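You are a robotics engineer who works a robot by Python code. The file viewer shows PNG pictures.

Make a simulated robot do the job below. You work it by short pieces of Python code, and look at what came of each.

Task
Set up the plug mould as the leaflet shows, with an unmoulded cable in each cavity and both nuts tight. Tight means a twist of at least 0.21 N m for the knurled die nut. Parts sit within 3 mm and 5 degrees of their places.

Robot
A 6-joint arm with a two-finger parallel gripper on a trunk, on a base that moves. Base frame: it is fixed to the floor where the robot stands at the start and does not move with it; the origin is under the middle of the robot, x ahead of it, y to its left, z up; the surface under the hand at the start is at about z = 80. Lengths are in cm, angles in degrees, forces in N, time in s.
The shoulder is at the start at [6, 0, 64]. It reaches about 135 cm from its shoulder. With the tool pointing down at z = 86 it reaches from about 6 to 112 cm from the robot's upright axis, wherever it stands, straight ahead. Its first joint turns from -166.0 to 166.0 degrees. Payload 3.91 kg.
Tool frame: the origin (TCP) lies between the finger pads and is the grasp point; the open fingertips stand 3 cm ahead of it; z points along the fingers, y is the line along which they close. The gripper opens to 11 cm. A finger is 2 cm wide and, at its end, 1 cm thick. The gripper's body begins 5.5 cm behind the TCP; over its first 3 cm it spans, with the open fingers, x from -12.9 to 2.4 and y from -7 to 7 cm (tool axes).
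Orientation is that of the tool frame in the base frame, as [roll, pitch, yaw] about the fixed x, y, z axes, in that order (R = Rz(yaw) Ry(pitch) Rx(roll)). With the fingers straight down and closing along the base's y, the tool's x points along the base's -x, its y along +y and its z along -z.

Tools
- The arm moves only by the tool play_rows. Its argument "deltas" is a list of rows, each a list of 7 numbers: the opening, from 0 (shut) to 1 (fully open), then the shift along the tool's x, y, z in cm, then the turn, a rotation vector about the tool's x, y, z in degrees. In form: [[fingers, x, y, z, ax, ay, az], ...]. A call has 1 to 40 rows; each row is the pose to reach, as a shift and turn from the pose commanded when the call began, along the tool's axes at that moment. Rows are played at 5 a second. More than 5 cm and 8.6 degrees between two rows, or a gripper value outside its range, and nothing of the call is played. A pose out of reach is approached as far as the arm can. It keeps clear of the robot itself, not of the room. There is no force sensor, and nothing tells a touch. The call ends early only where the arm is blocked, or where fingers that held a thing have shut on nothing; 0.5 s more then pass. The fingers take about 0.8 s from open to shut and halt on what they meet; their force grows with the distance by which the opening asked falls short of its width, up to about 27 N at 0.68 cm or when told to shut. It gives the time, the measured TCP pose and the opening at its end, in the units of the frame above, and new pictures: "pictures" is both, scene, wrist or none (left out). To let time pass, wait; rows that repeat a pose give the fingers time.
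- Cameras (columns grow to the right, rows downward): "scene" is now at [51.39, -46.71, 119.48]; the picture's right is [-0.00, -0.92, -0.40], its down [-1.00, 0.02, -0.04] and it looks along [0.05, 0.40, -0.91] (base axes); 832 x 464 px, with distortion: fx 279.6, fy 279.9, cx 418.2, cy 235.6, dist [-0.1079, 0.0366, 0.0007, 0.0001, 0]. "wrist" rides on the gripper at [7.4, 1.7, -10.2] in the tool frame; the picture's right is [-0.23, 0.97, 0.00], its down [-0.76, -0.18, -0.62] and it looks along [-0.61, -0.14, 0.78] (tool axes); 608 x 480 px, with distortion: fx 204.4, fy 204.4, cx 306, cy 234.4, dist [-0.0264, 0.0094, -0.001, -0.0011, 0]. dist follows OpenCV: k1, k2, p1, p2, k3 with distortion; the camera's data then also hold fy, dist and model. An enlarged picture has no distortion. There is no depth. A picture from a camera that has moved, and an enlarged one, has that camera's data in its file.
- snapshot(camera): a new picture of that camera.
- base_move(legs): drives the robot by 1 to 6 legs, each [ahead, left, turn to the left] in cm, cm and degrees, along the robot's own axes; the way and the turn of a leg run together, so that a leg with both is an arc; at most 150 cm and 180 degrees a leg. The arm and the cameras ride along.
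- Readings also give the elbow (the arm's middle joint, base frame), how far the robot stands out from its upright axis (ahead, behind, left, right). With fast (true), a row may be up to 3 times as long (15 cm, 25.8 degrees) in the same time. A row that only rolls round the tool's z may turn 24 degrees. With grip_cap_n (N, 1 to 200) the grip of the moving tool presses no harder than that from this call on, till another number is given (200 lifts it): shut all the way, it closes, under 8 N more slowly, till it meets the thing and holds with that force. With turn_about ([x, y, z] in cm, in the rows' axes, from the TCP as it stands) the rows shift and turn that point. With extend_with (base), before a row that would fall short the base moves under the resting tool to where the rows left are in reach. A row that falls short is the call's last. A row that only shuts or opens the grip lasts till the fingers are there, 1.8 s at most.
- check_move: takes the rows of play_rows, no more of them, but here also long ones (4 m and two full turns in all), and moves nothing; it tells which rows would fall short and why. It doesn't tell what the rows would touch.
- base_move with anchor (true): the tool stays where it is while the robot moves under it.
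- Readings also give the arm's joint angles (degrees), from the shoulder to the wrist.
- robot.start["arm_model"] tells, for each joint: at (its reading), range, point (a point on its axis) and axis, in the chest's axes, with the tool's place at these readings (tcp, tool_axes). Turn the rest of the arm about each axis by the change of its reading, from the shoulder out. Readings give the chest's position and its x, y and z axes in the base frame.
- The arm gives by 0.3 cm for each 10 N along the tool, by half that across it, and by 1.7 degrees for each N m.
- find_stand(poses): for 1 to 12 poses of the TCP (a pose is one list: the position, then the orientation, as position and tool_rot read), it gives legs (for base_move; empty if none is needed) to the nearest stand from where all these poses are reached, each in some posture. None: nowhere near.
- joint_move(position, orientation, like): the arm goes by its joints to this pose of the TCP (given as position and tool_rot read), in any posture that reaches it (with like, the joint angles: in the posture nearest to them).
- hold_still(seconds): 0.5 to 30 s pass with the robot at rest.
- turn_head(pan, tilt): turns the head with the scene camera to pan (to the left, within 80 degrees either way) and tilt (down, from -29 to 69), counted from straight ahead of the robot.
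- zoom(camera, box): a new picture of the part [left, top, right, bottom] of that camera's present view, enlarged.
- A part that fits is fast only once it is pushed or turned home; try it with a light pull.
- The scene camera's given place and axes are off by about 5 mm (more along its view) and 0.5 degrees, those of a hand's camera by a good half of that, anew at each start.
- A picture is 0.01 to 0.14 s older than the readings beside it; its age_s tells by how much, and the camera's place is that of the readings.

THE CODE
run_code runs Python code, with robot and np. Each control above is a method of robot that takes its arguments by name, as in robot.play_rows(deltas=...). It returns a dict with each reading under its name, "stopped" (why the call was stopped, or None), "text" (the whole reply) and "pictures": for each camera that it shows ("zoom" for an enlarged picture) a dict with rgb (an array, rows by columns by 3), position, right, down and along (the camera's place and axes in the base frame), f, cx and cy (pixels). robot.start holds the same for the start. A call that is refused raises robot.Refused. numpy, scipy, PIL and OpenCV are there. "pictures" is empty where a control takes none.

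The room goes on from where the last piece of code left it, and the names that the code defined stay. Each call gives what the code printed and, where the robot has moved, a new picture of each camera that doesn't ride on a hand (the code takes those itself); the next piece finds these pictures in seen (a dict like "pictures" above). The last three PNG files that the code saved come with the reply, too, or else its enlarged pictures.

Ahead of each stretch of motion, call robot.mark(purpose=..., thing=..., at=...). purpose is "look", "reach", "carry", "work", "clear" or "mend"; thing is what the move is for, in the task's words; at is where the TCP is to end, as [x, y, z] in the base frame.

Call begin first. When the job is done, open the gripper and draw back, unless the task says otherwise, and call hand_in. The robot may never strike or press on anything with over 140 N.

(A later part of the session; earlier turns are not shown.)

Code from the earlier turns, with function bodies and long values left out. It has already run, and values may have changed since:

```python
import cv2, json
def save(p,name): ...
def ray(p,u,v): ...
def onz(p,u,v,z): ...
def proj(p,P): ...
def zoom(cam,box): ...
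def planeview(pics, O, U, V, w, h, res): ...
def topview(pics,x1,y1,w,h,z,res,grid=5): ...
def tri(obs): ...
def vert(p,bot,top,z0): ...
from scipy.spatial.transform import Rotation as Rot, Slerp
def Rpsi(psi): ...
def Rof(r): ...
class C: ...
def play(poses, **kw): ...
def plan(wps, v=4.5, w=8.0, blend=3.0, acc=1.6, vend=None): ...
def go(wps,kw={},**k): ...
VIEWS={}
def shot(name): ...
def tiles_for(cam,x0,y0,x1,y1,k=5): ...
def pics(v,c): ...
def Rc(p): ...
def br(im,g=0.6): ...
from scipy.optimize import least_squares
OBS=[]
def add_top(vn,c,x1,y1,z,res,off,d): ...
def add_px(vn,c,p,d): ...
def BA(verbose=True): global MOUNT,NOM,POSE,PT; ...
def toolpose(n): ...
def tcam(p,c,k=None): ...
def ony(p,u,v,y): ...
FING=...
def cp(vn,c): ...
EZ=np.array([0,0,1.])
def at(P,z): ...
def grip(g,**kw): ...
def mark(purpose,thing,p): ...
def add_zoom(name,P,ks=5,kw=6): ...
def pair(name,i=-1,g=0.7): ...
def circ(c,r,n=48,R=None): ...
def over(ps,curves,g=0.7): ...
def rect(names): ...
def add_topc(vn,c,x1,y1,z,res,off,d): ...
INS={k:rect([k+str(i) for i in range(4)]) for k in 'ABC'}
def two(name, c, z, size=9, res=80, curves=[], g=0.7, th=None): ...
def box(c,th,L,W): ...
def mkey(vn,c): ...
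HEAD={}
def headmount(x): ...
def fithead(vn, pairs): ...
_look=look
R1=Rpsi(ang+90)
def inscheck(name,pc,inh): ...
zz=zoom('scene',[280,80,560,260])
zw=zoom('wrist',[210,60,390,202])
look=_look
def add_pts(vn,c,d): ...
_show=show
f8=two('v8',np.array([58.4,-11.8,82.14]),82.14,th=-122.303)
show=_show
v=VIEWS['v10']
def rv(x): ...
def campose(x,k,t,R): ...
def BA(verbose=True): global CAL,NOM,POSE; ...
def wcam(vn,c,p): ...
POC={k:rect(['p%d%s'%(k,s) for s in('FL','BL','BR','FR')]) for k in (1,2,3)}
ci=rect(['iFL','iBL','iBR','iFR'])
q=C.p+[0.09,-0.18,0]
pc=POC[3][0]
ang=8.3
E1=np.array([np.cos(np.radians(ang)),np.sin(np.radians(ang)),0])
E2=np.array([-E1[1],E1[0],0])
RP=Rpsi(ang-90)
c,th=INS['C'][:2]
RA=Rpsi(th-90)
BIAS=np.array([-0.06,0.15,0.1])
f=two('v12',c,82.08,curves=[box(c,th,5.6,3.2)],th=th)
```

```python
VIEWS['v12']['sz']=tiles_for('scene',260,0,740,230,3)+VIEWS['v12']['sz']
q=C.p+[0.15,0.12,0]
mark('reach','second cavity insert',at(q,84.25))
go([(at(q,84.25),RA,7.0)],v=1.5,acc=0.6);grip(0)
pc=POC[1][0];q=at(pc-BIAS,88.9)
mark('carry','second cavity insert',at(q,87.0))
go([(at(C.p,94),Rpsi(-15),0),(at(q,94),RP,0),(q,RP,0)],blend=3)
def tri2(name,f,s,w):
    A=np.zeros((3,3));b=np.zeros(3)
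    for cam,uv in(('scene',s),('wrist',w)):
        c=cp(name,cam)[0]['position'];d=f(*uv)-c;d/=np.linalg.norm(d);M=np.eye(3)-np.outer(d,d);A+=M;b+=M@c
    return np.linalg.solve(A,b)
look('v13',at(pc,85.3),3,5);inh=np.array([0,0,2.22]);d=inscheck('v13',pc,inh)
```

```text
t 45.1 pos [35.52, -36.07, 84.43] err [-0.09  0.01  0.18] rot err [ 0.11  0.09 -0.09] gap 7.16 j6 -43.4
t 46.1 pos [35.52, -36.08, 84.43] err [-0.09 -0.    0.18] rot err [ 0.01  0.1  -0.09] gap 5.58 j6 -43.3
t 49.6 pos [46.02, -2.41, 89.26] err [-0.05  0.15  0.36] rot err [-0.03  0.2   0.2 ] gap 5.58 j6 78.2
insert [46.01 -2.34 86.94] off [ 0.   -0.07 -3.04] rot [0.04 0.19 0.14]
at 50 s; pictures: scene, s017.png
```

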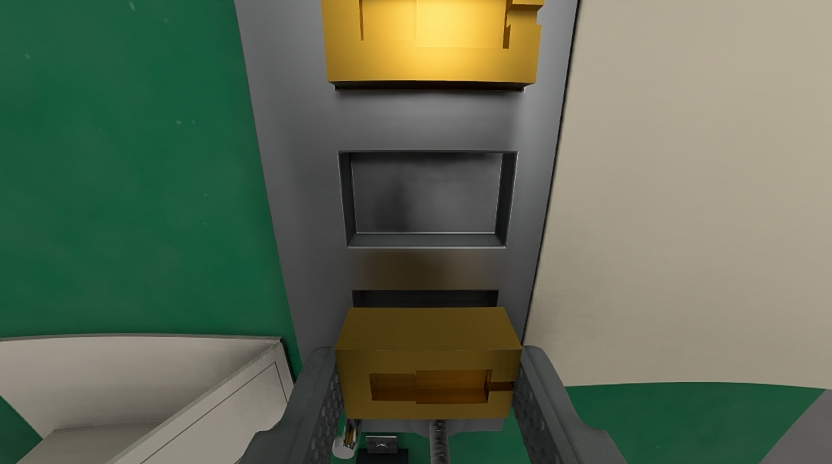

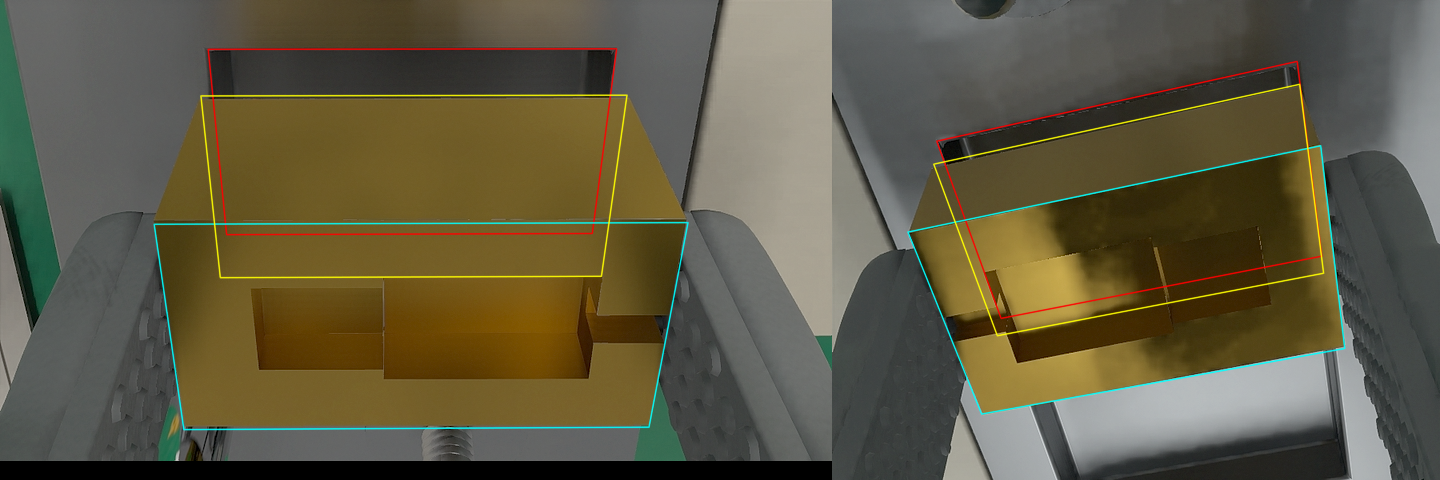

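```python
q=C.p+[0,-0.05,0]
mark('work','second cavity insert',at(q,86.65))
go([(at(q,88.5),RP,0),(at(q,86.65),RP,0)],v=0.7,acc=0.25)
look('v14',at(pc,84.9),3,5);f=two('v14',pc,84.89,curves=[box(pc,ang,5.6,3.2)],th=ang)
```

```text
t 51.1 pos [45.99, -2.42, 87.06] err [-0.08  0.19  0.41] rot err [0.08 0.11 0.1 ] gap 5.58 j6 78.0
at 51 s; pictures: scene, s018.png
```

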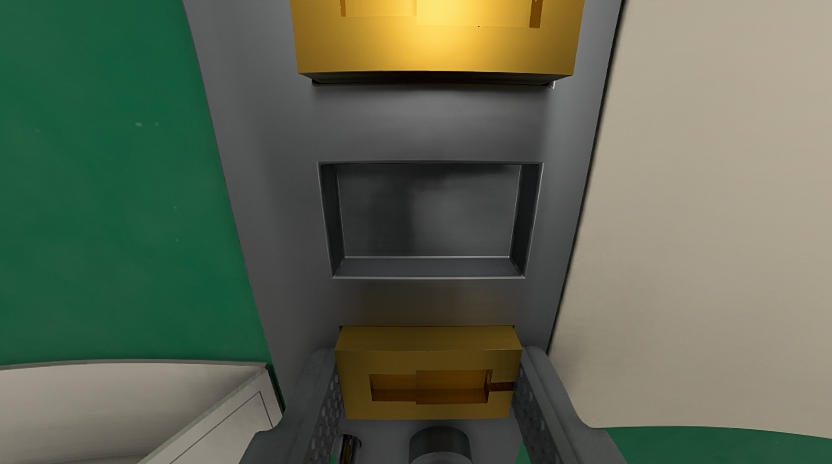

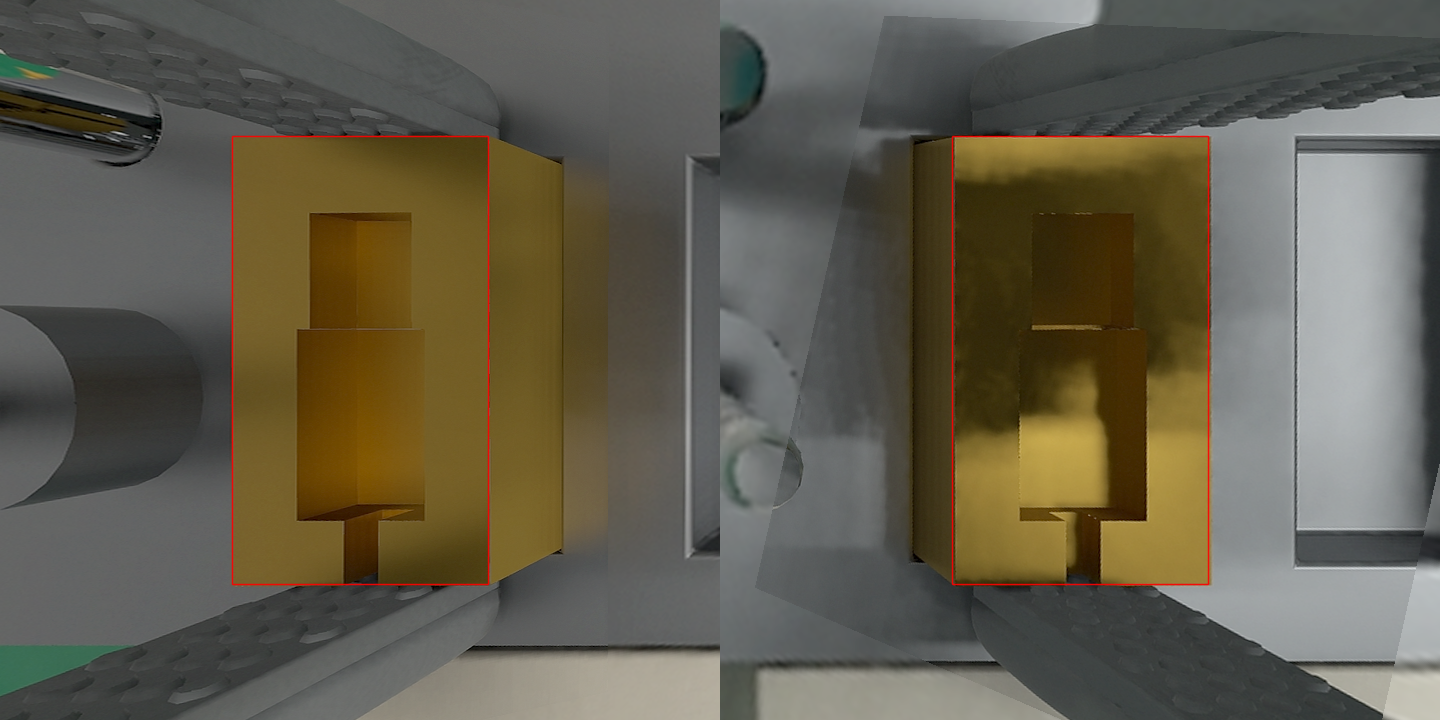

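```python
c,th=INS['B'][:2];RA=Rpsi(th-90)
mark('clear','second cavity insert',at(C.p,93))
grip(7.0)
mark('reach','third cavity insert',at(c,84.3))
go([(at(C.p,93.5),RP,7.2),(at(c-BIAS,92.5),RA,7.2),(at(c-BIAS,86.3),RA,7.2)],blend=3)
look('v15',c,3,5);f=two('v15',c,82.12,curves=[box(c,th,5.6,3.2)],th=th);print(toolpose('v15')[0],c)
```

```text
t 51.7 pos [46.34, -2.41, 87.03] err [0.27 0.2  0.38] rot err [-0.3  -0.04  0.1 ] gap 6.86 j6 78.4
t 55.5 pos [73.93, -34.63, 86.31] err [-0.04  0.02  0.01] rot err [-0.22 -0.35  0.18] gap 7.19 j6 109.2
[ 73.9  -34.58  86.4 ] [ 73.91 -34.5   82.15]
at 56 s; pictures: scene, s019.png
```

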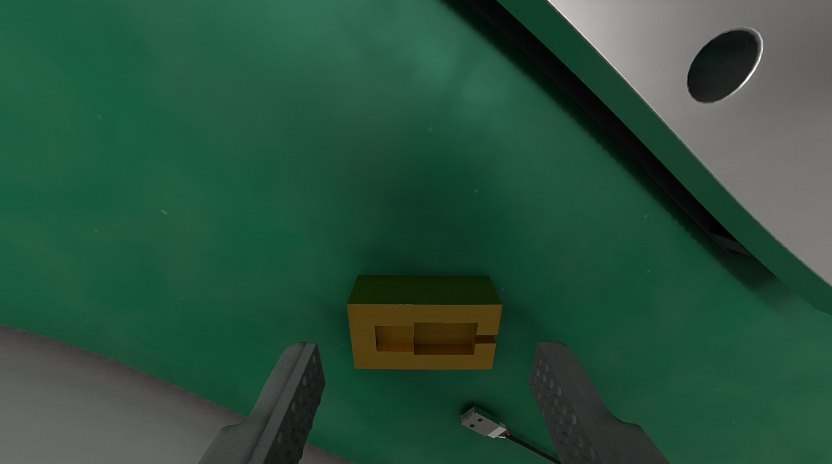

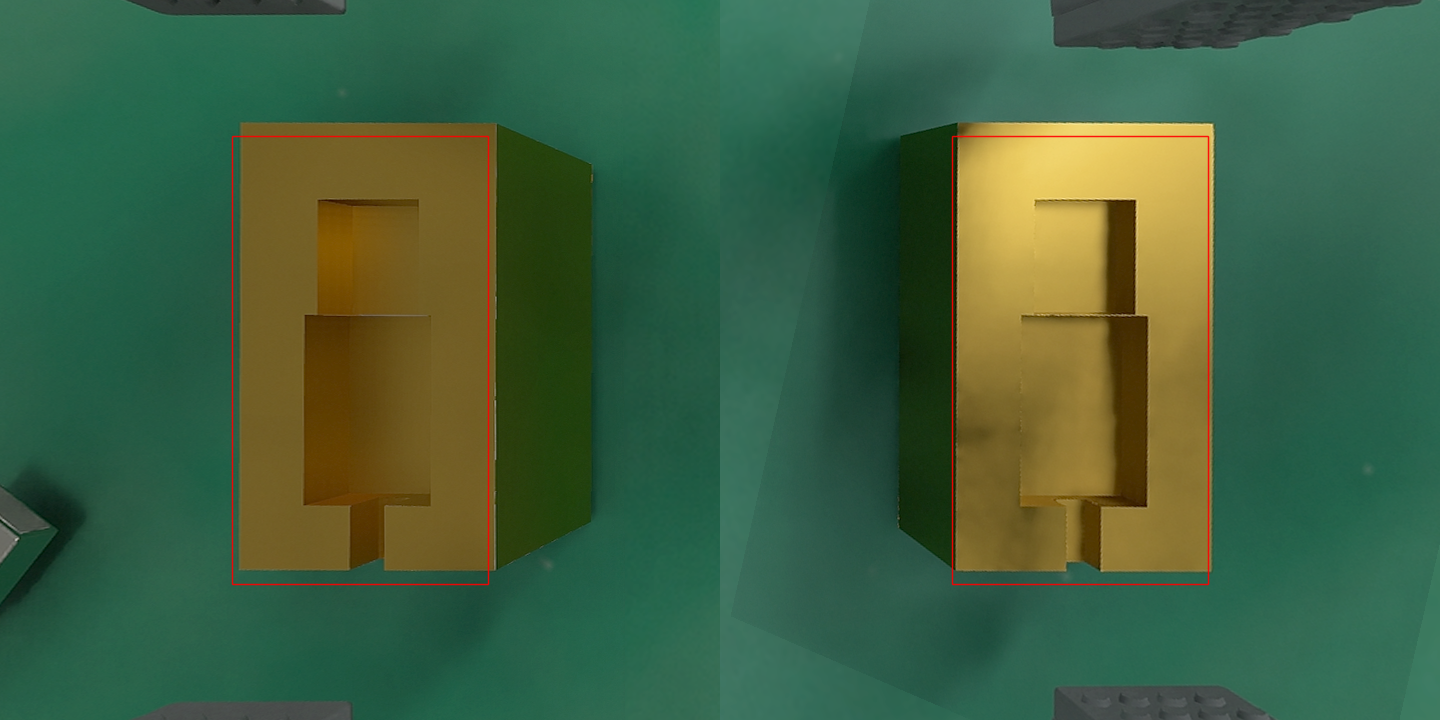

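```python
add_zoom('v15',[77.5,-26,80.3],6,6)
cc=tri2('v15',f,(368,346.5),(1084.5,347));t,R=toolpose('v15');print(cc)
q=C.p+at(cc-t,0)
mark('reach','third cavity insert',at(q,84.25))
go([(at(q,84.25),RA,7.0)],v=1.5,acc=0.6);grip(0)
pc=POC[2][0];q=at(pc-BIAS+[0,-0.04,0],88.9)
mark('carry','third cavity insert',at(q,87.0))
go([(at(C.p,94),Rpsi(-130),0),(at(q,94),RP,0),(q,RP,0)],blend=3)
look('v16',at(pc,85.3),3,5);inh=np.array([0,0,2.22]);d=inscheck('v16',pc,inh)
```

```text
[ 73.97 -34.67  82.09]
t 56.8 pos [74.01, -34.55, 84.25] err [-0.03  0.2   0.  ] rot err [-0.22 -0.35  0.18] gap 7.19 j6 109.2
t 57.8 pos [74.0, -34.53, 84.27] err [-0.04  0.22  0.02] rot err [-0.22 -0.21  0.18] gap 5.6 j6 109.2
t 61.3 pos [46.86, -7.66, 89.03] err [0.05 0.09 0.13] rot err [-0.3  -0.04 -0.1 ] gap 5.6 j6 71.5
insert [46.86 -7.63 86.81] off [-0.11  0.07 -2.9 ] rot [-0.27 -0.04 -0.16]
at 61 s; pictures: scene, s020.png
```

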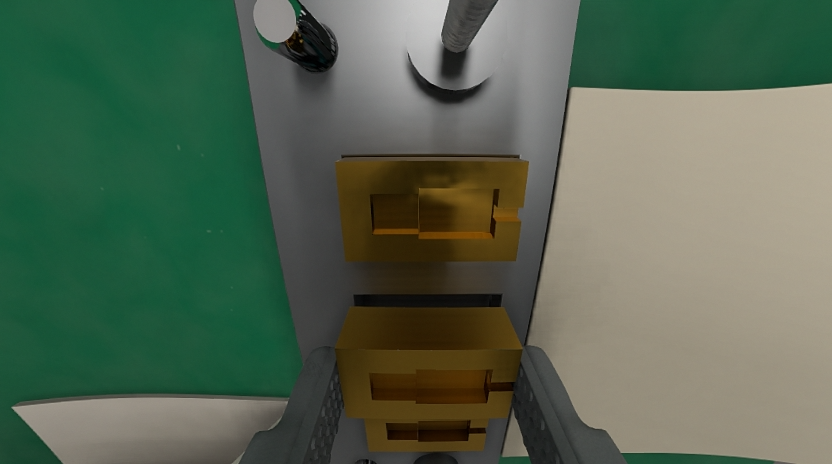

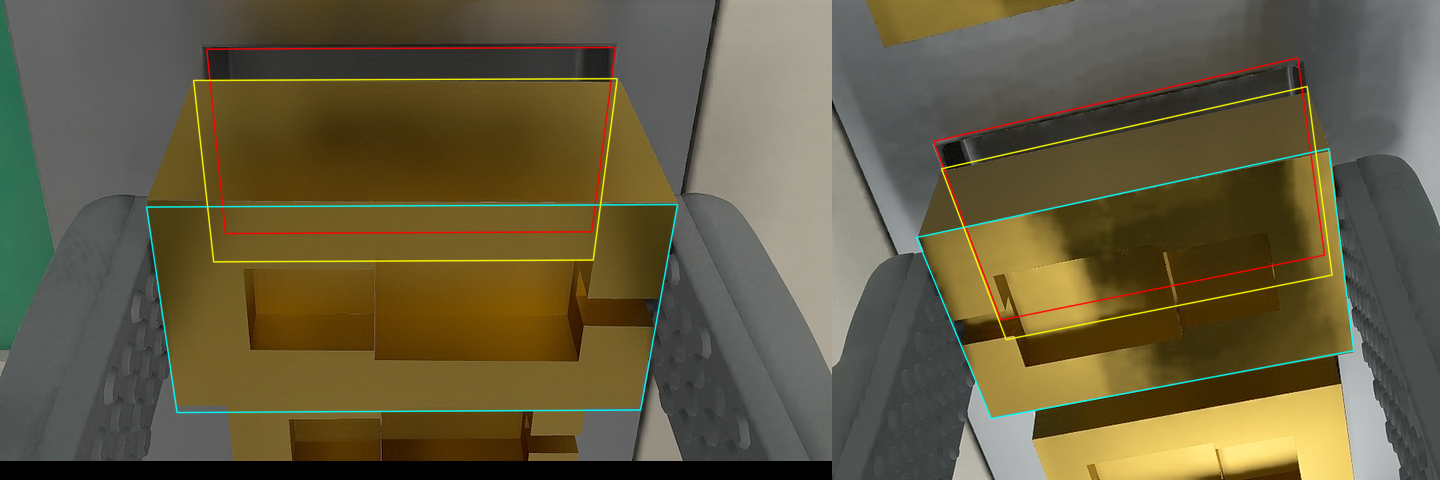

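```python
q=C.p+[-0.07,0.08,0]
mark('work','third cavity insert',at(q,86.75))
go([(at(q,88.5),RP,0),(at(q,86.75),RP,0)],v=0.7,acc=0.25)
look('v17',at(pc,84.9),3,5);f=two('v17',pc,84.89,curves=[box(pc,ang,5.6,3.2)],th=ang)
ims=[topview(cp(n,cam),50,-30,27,11,80.4,50,grid=1) for n,cam in [('v0','scene'),('v12','scene')]]
show(br(np.vstack(ims),.5))
show(br(VIEWS['v15']['sz'][-1]['rgb'],.6))
```

```text
t 62.7 pos [46.81, -7.48, 87.09] err [0.07 0.19 0.34] rot err [-0.25 -0.34 -0.1 ] gap 5.6 j6 71.5
at 63 s; pictures: scene, s021.png, s022.png, s023.png
```

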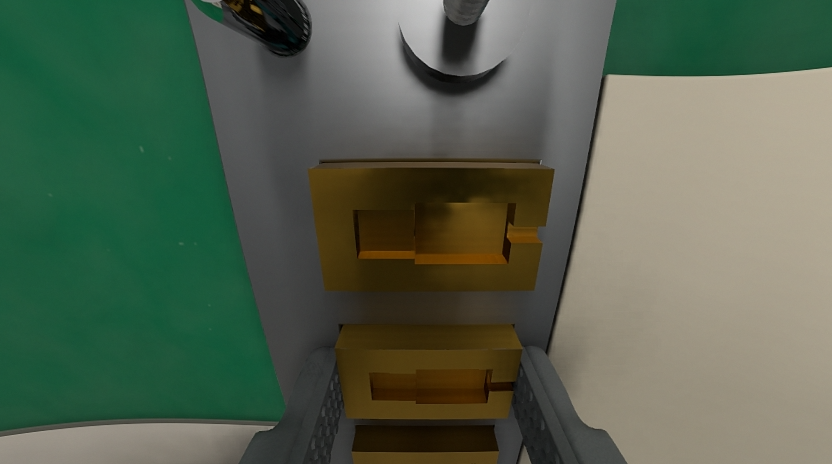

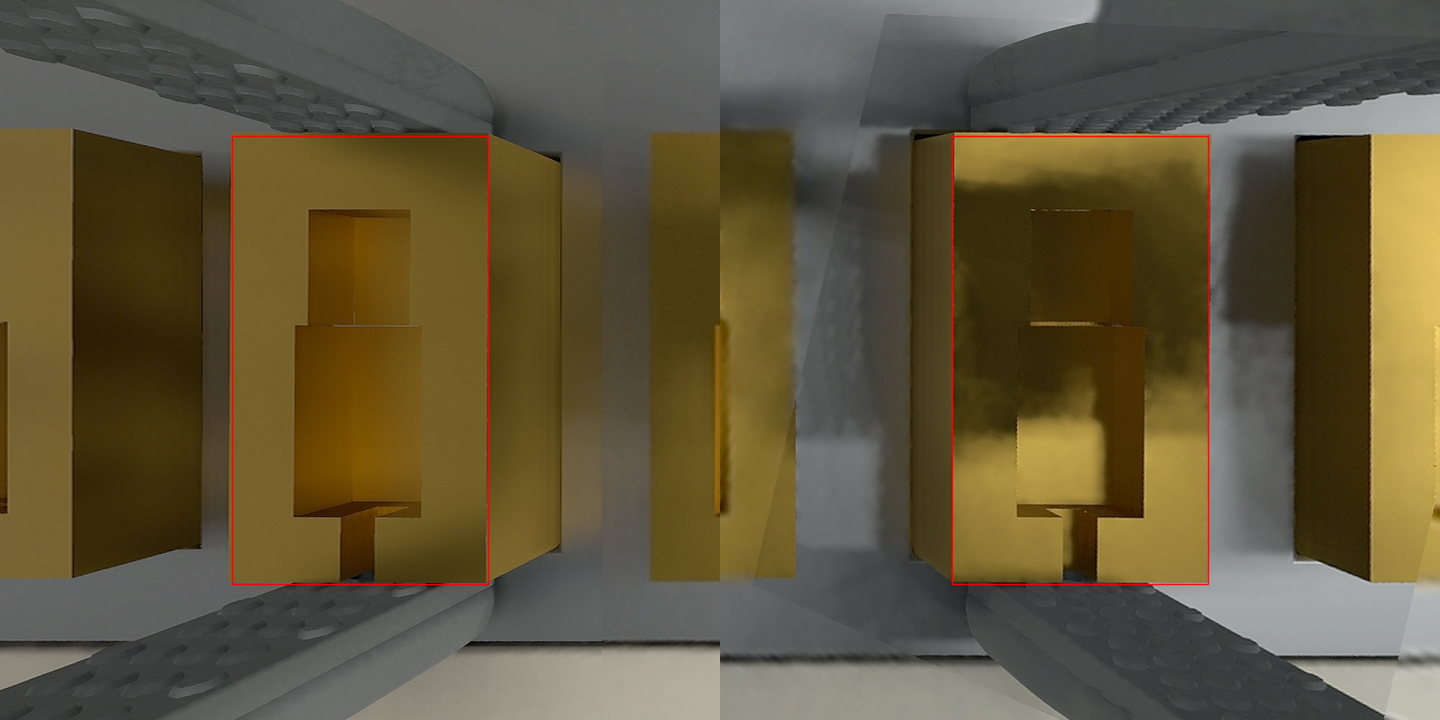

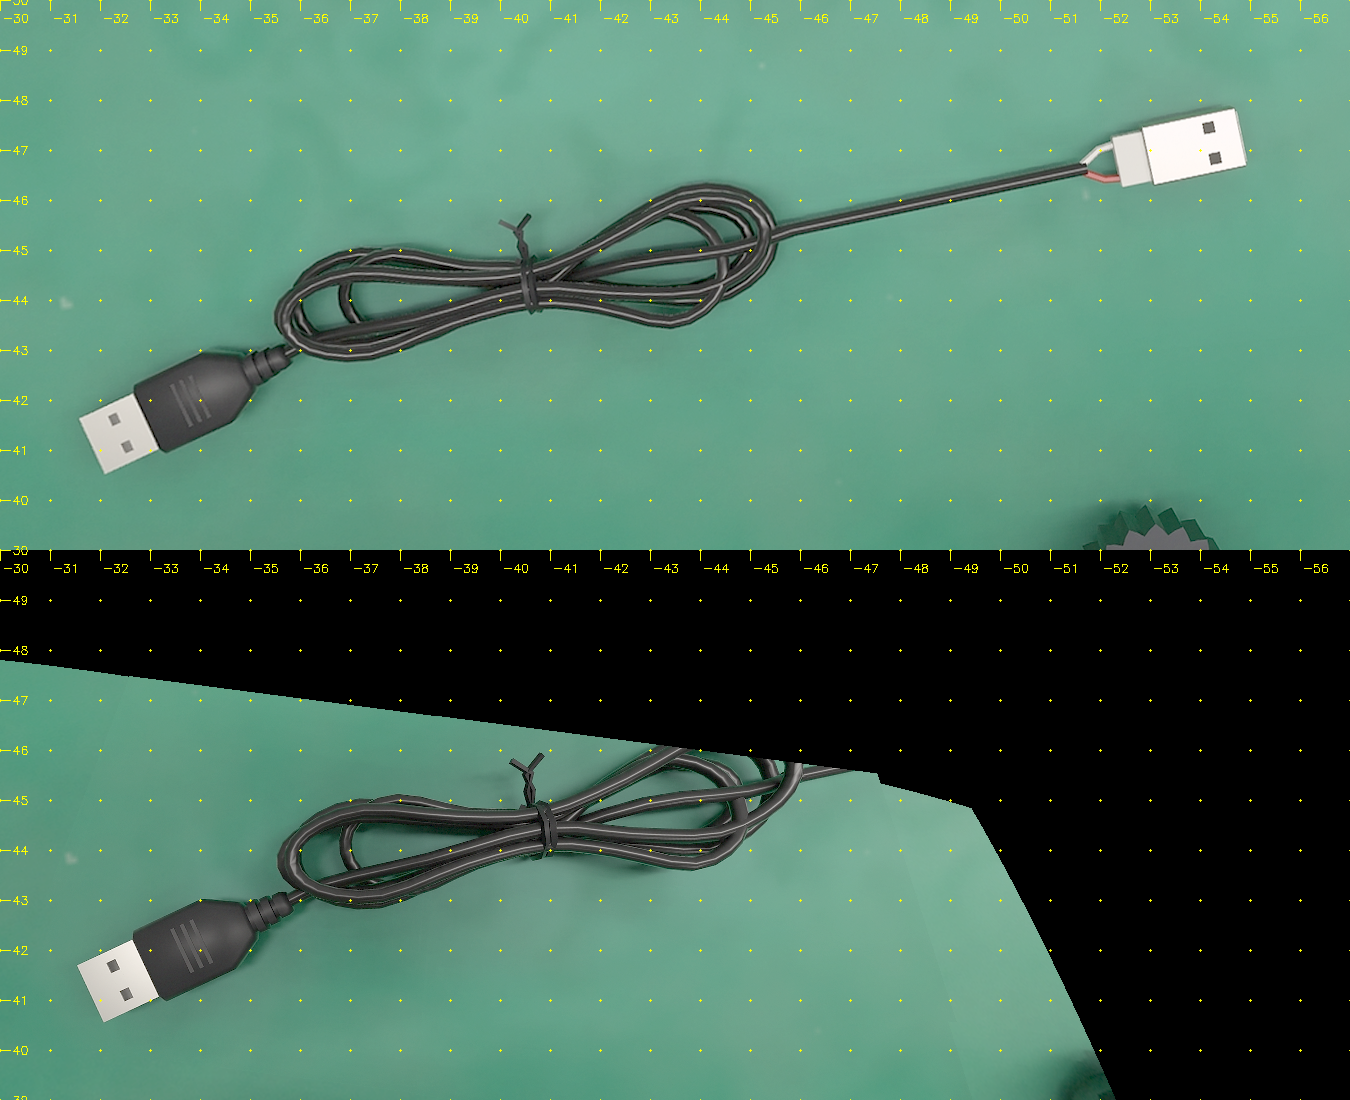

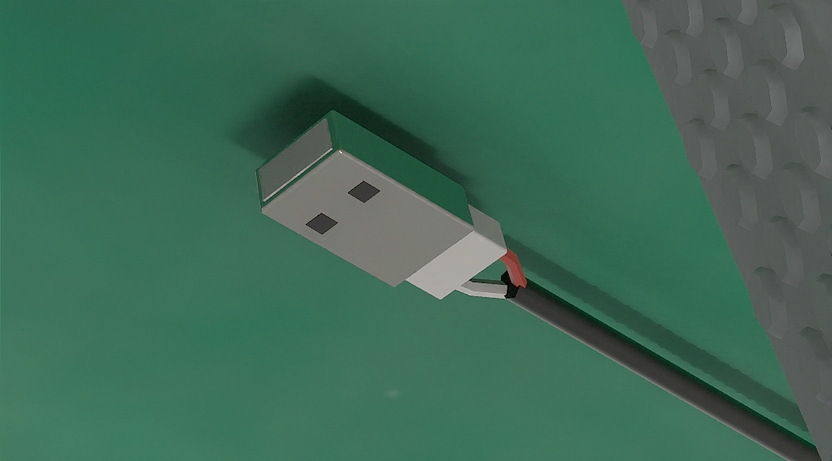

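```python
def U(a): return np.array([np.cos(np.radians(a)),np.sin(np.radians(a)),0])
phi=-78.2;tip=np.array([47.28,-54.8,80.35]);g=tip-7.2*U(phi);RA=Rpsi(phi)
mark('clear','third cavity insert',at(C.p,93))
grip(7.0)
mark('reach','first cable',at(g,83.1))
go([(at(C.p,93.5),RP,7.0),(at(g-BIAS,92.5),RA,2.5),(at(g-BIAS,85),RA,2.2)],blend=3)
look('v18',g+U(phi)*5.5,3,5);add_zoom('v18',g,3,0);f=two('v18',g+2*U(phi),80.35,size=12,res=60,curves=[[tip,tip-9.5*U(phi)],box(tip-0.95*U(phi),phi,1.9,1.2)],th=phi);print(toolpose('v18')[0],g)
```

```text
t 63.4 pos [47.1, -7.42, 87.17] err [0.36 0.25 0.42] rot err [-0.11 -0.62 -0.1 ] gap 6.78 j6 71.4
t 66.9 pos [45.89, -47.99, 85.19] err [ 0.02 -0.09  0.19] rot err [ 0.12 -0.08 -0.2 ] gap 2.19 j6 27.9
[ 45.84 -47.96  85.18] [ 45.81 -47.75  80.35]
at 67 s; pictures: scene, s024.png
```

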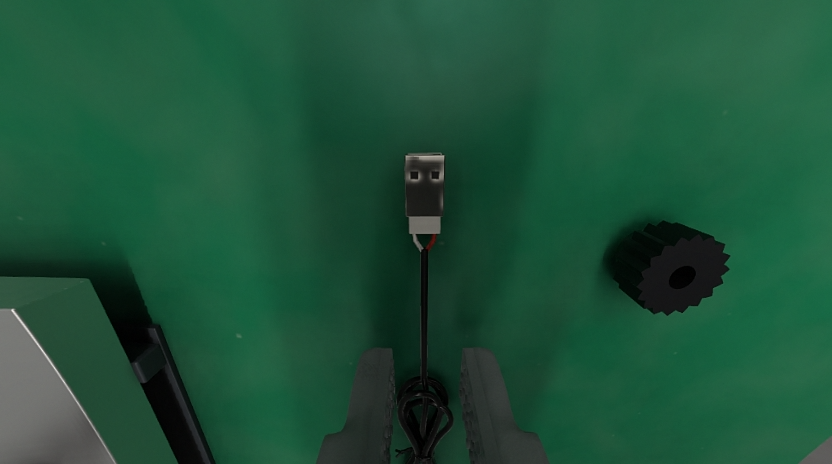

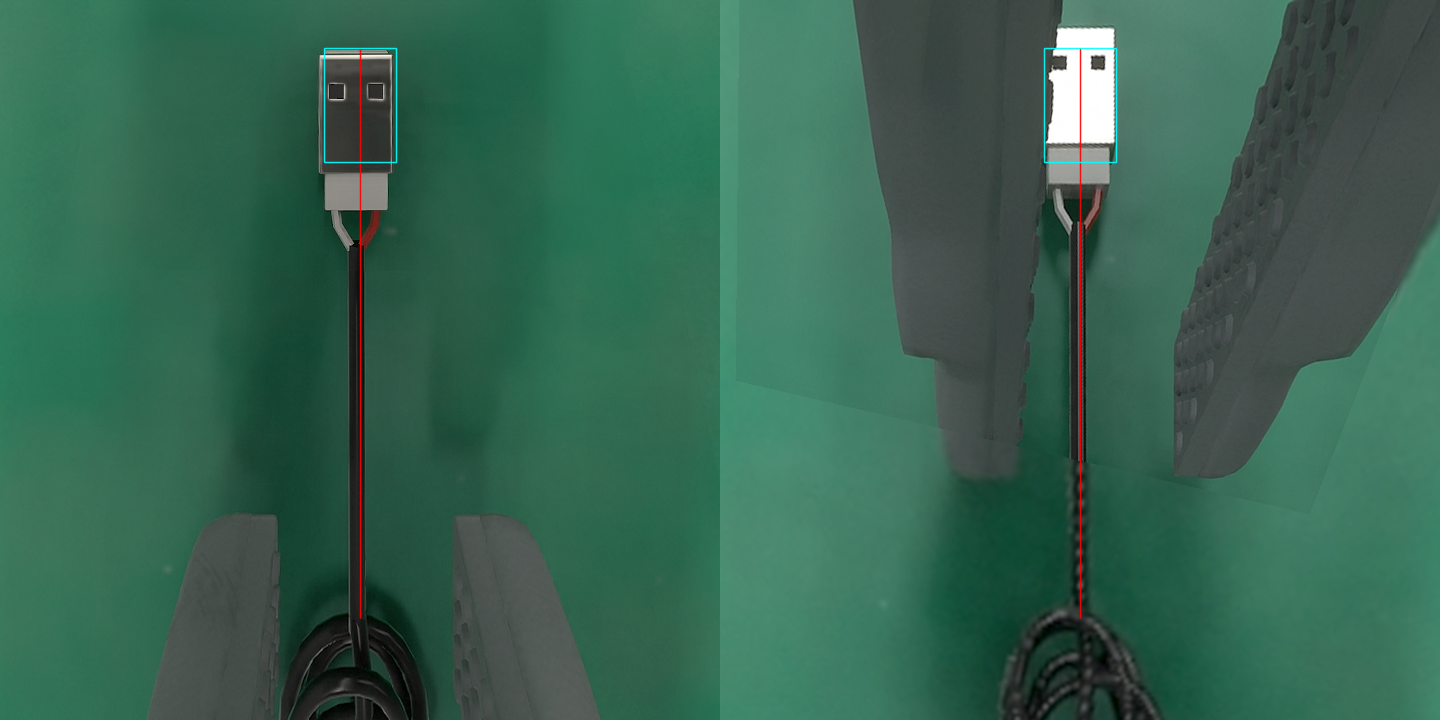

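```python
print('sq',tri2('v18',f,(375.5,91.5),(1098,62)),'shell rear',tri2('v18',f,(391,172),(1114,144)),'fork',tri2('v18',f,(356,241),(1078,222)),'loop',tri2('v18',f,(360,676),(1078,611)))
# cavity depths from v17 scene (rectified): wall top vs wall bottom
cam=cp('v17','scene')[0]['position'];pc=POC[2][0]
def depth(ut,ub):
    a=(pc-cam)@E2+(360-ut)/80;b=(pc-cam)@E2+(360-ub)/80;return (cam[2]-84.89)*(a/b-1)
print('shell',depth(308,355),'body',depth(295,355))
print('shelf',tri([(cp('v2','scene')[0],645,198),(cp('v2','wrist')[0],180,185),(cp('v0','scene')[0],352.5,410)]),tri([(cp('v2','scene')[0],537,337),(cp('v2','wrist')[0],158,34.5),(cp('v0','scene')[0],275,399)]))
show(br(planeview(cp('v8','scene'),[61,-8,82.12],[0,-1,0],[-1,0,0],7,7,120),.6))
```

```text
sq [ 46.92 -54.21  80.8 ] shell rear [ 46.4  -53.    80.75] fork [ 46.71 -51.75  80.61] loop [ 45.38 -45.39  81.02]
shell 0.4794658016009435 body 0.6120840020437571
shelf (array([ 25.78, -19.65,  83.95]), array([0.03, 0.03, 0.02])) (array([23.4 , -2.01, 84.26]), array([0.13, 0.08, 0.09]))
at 67 s; pictures: s025.png
```

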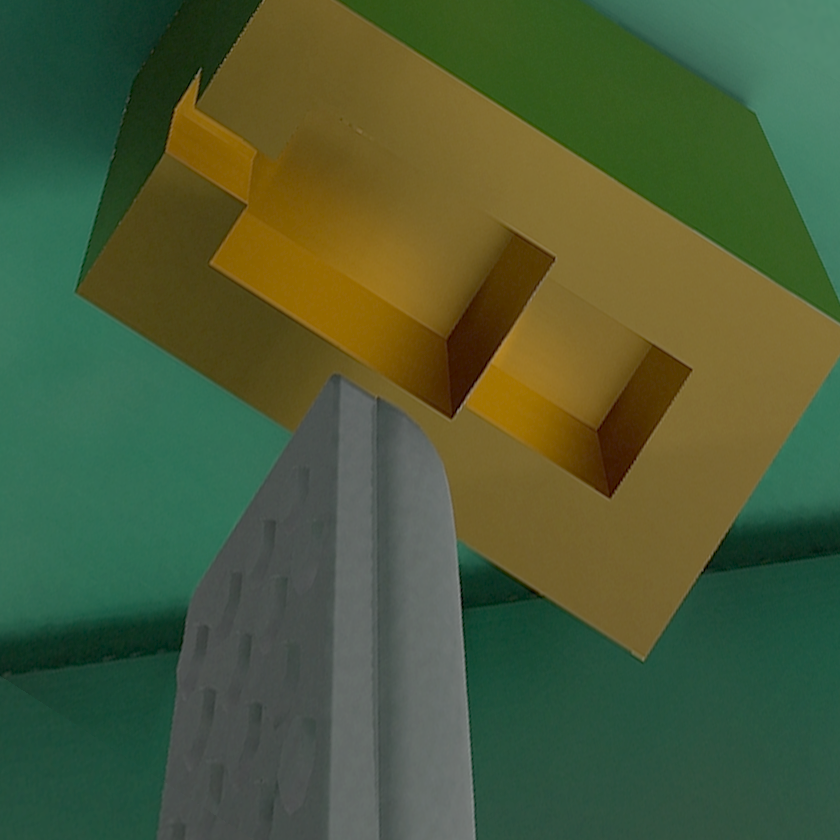

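```python
add_zoom('v18',[38.5,-53,82],4,0)
q=C.p+[0.06,0.05,0]
mark('reach','first cable',at(q,83.1))
go([(at(q,82.97),RA,2.0)],v=1.5,acc=0.6);grip(0)
look('v19',g+U(phi)*5.5,3,4);f=two('v19',g+2*U(phi),80.8,size=12,res=60,curves=[[tip,tip-9.5*U(phi)],box(tip-0.95*U(phi),phi,1.9,1.2)],th=phi);print(toolpose('v19')[0],g)
```

```text
t 68.0 pos [45.91, -47.75, 83.11] err [-0.02  0.1   0.14] rot err [ 0.12 -0.08 -0.2 ] gap 2.19 j6 28.0
t 68.8 pos [45.91, -47.74, 83.12] err [-0.02  0.11  0.15] rot err [ 0.12 -0.08 -0.2 ] gap 0.16 j6 28.1
[ 45.87 -47.75  83.14] [ 45.81 -47.75  80.35]
at 69 s; pictures: scene, s026.png
```

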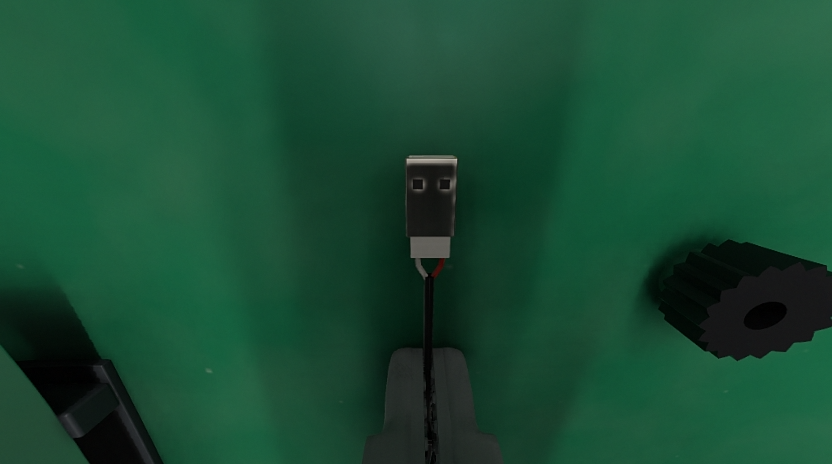

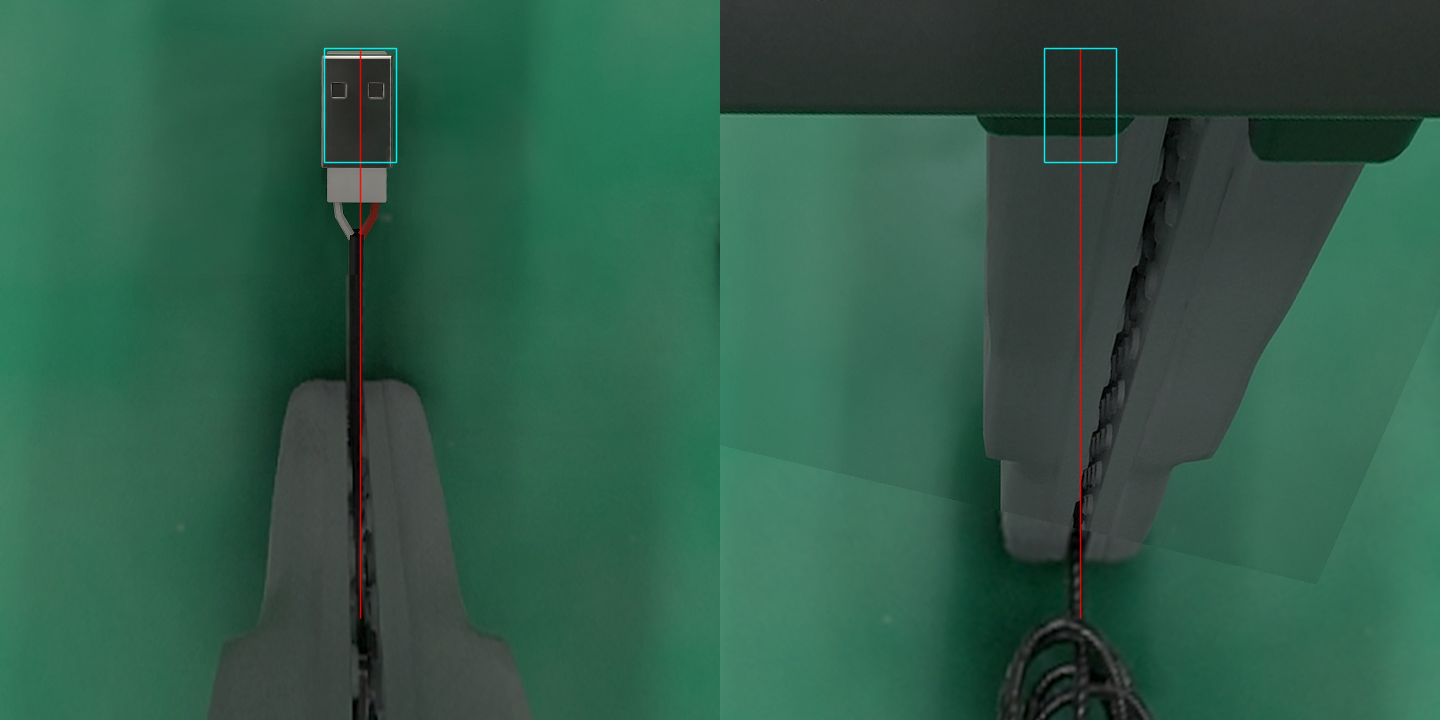

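```python
t,R=toolpose('v19');inh=R.T@(f(356.5,52)-t);print(inh)
R0=Rpsi(ang);pc=POC[3][0];q=at(pc+1.75*E1-R0@inh-BIAS,88.0)
mark('carry','first cable',at(q,87.2))
go([(at(C.p,93.5),Rpsi(phi+6),0),(at(q,93.5),R0,0),(q,R0,0)],blend=3)
def plugcheck(name,pc,inh):
    t,R=toolpose(name);tp=t+R@inh;ims=[]
    for z in (tp[2],84.89):
        O=at(pc,z)+3.2*E1+2.2*E2;im=br(planeview(cp(name,'scene'),O,-E2,-E1,4.4,7,120),.6).copy()
        for k in range(0,840,20): cv2.line(im,(264,k),(264,k+6),(255,0,0),1)
        for k in range(0,528,20): cv2.line(im,(k,161),(k+6,161),(255,0,0),1)
        ims.append(im)
    w=np.zeros((840,608,3),np.uint8);w[:480]=br(VIEWS[name]['wrist']['rgb'],.8);show(np.hstack(ims+[w]));print('tip',tp,'cam',(cp(name,'scene')[0]['position']-pc)@np.array([E1,E2,EZ]).T)
look('v20',at(pc,85.3),1.6,0);add_zoom('v20',at(pc+E1,85.5),3,0);plugcheck('v20',pc,inh)
```

```text
[-7.13  0.03  2.32]
t 72.6 pos [42.08, -13.45, 88.1] err [-0.14  0.22  0.1 ] rot err [-0.1  -0.01 -0.3 ] gap 0.16 j6 -28.7
tip [ 49.14 -12.49  85.79] cam [2.38 0.05 8.23]
at 73 s; pictures: scene, s027.png
```

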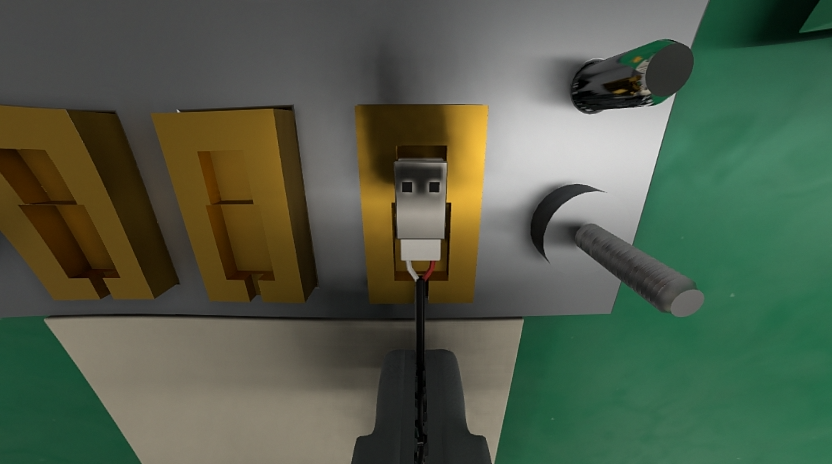

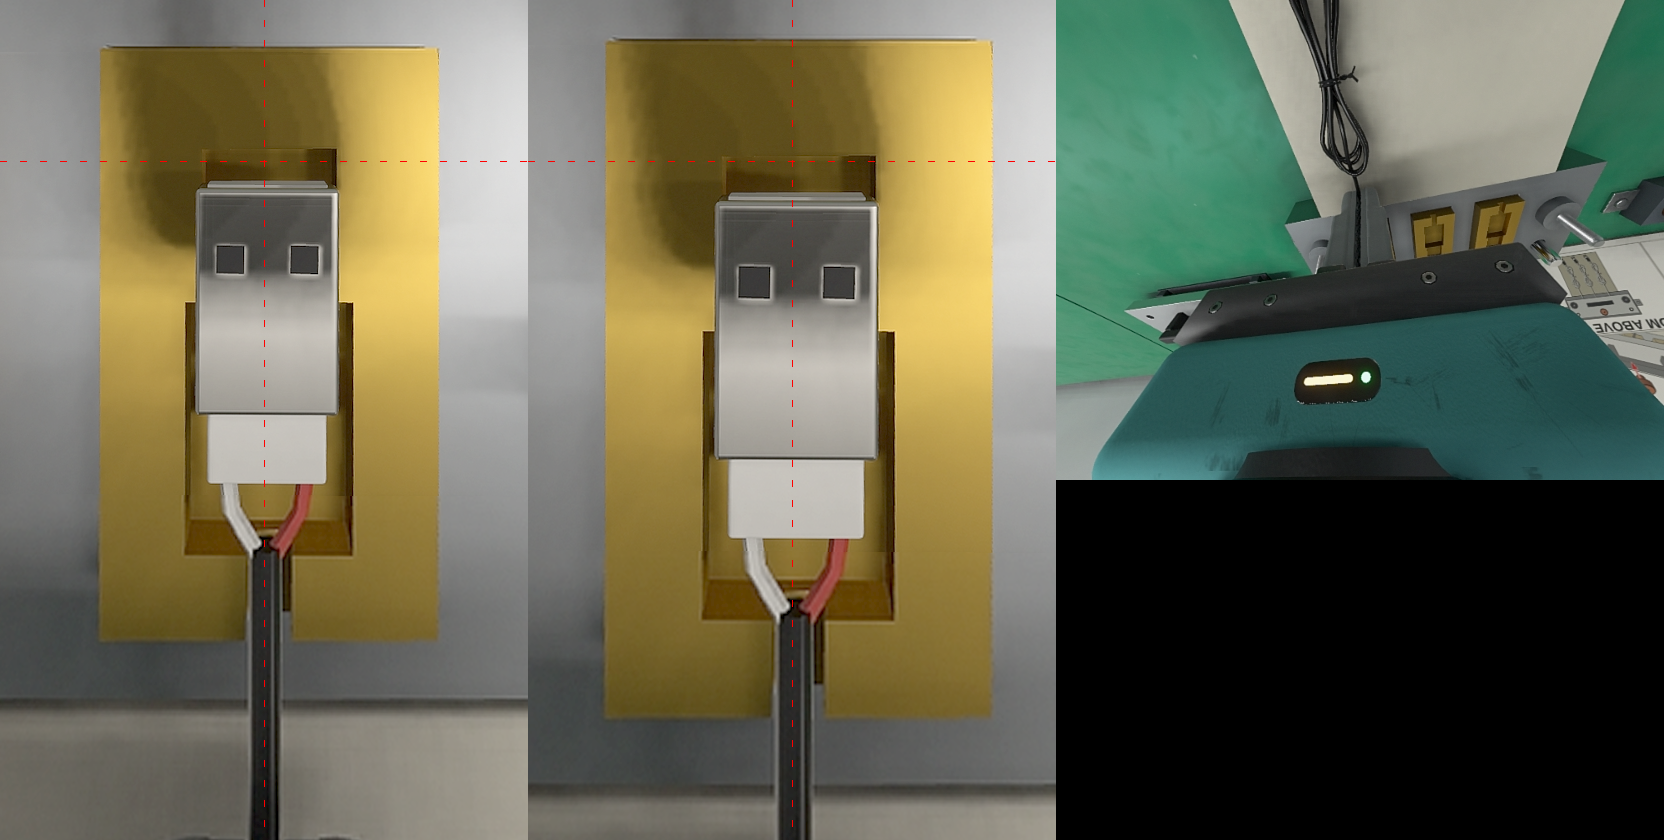

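```python
q=C.p+0.14*E1-0.035*E2
mark('carry','first cable',at(q,87.15))
play([(at(q,87.85),R0,0),(at(q,87.65),R0,0)])
look('v21',at(pc,85.3),1.6,0);add_zoom('v21',at(pc+E1,85.3),3,0);plugcheck('v21',pc,inh)
```

```text
t 73.4 pos [42.35, -13.57, 87.68] err [-0.01  0.12  0.03] rot err [-0.11  0.08 -0.3 ] gap 0.16 j6 -28.5
tip [ 49.37 -12.56  85.31] cam [ 2.61 -0.05  7.75]
at 73 s; pictures: scene, s028.png
```

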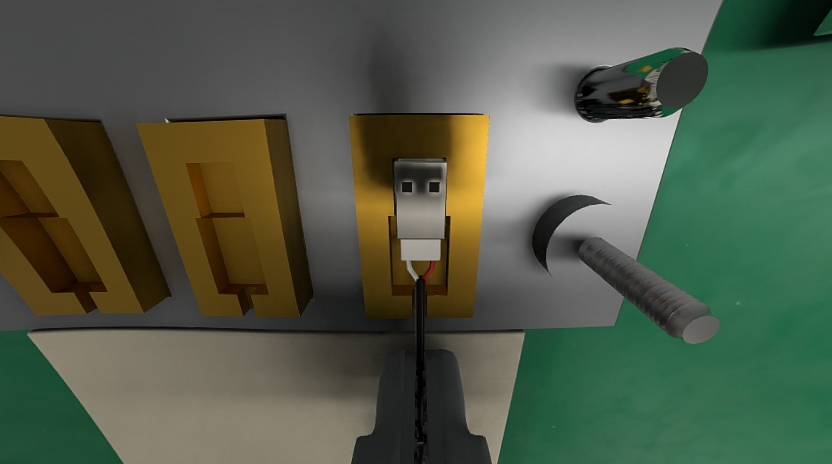

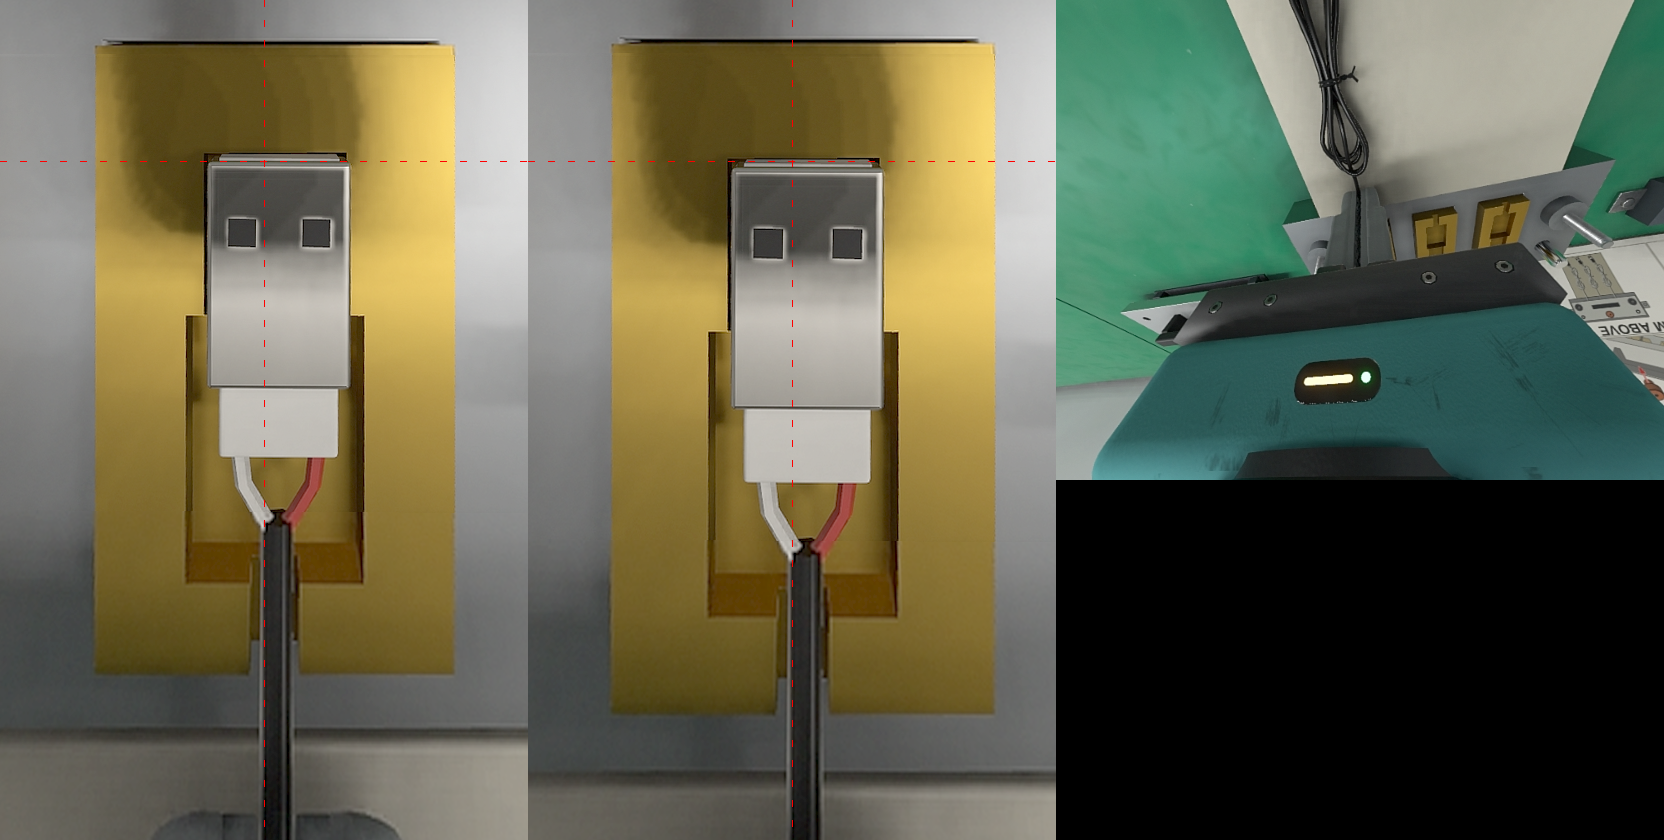

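```python
q=C.p-0.07*E1+0.03*E2
play([(at(q,87.6),R0,0),(at(q,87.35),R0,0),(at(q,87.12),R0,0)])
look('v22',at(pc,85.3),1.6,0);add_zoom('v22',at(pc+E1,84.9),3,0);plugcheck('v22',pc,inh)
```

```text
t 74.4 pos [42.25, -13.55, 87.23] err [-0.04  0.12  0.11] rot err [-0.11  0.08 -0.3 ] gap 0.16 j6 -28.5
tip [ 49.26 -12.5   84.96] cam [2.51 0.03 7.4 ]
at 74 s; pictures: scene, s029.png
```

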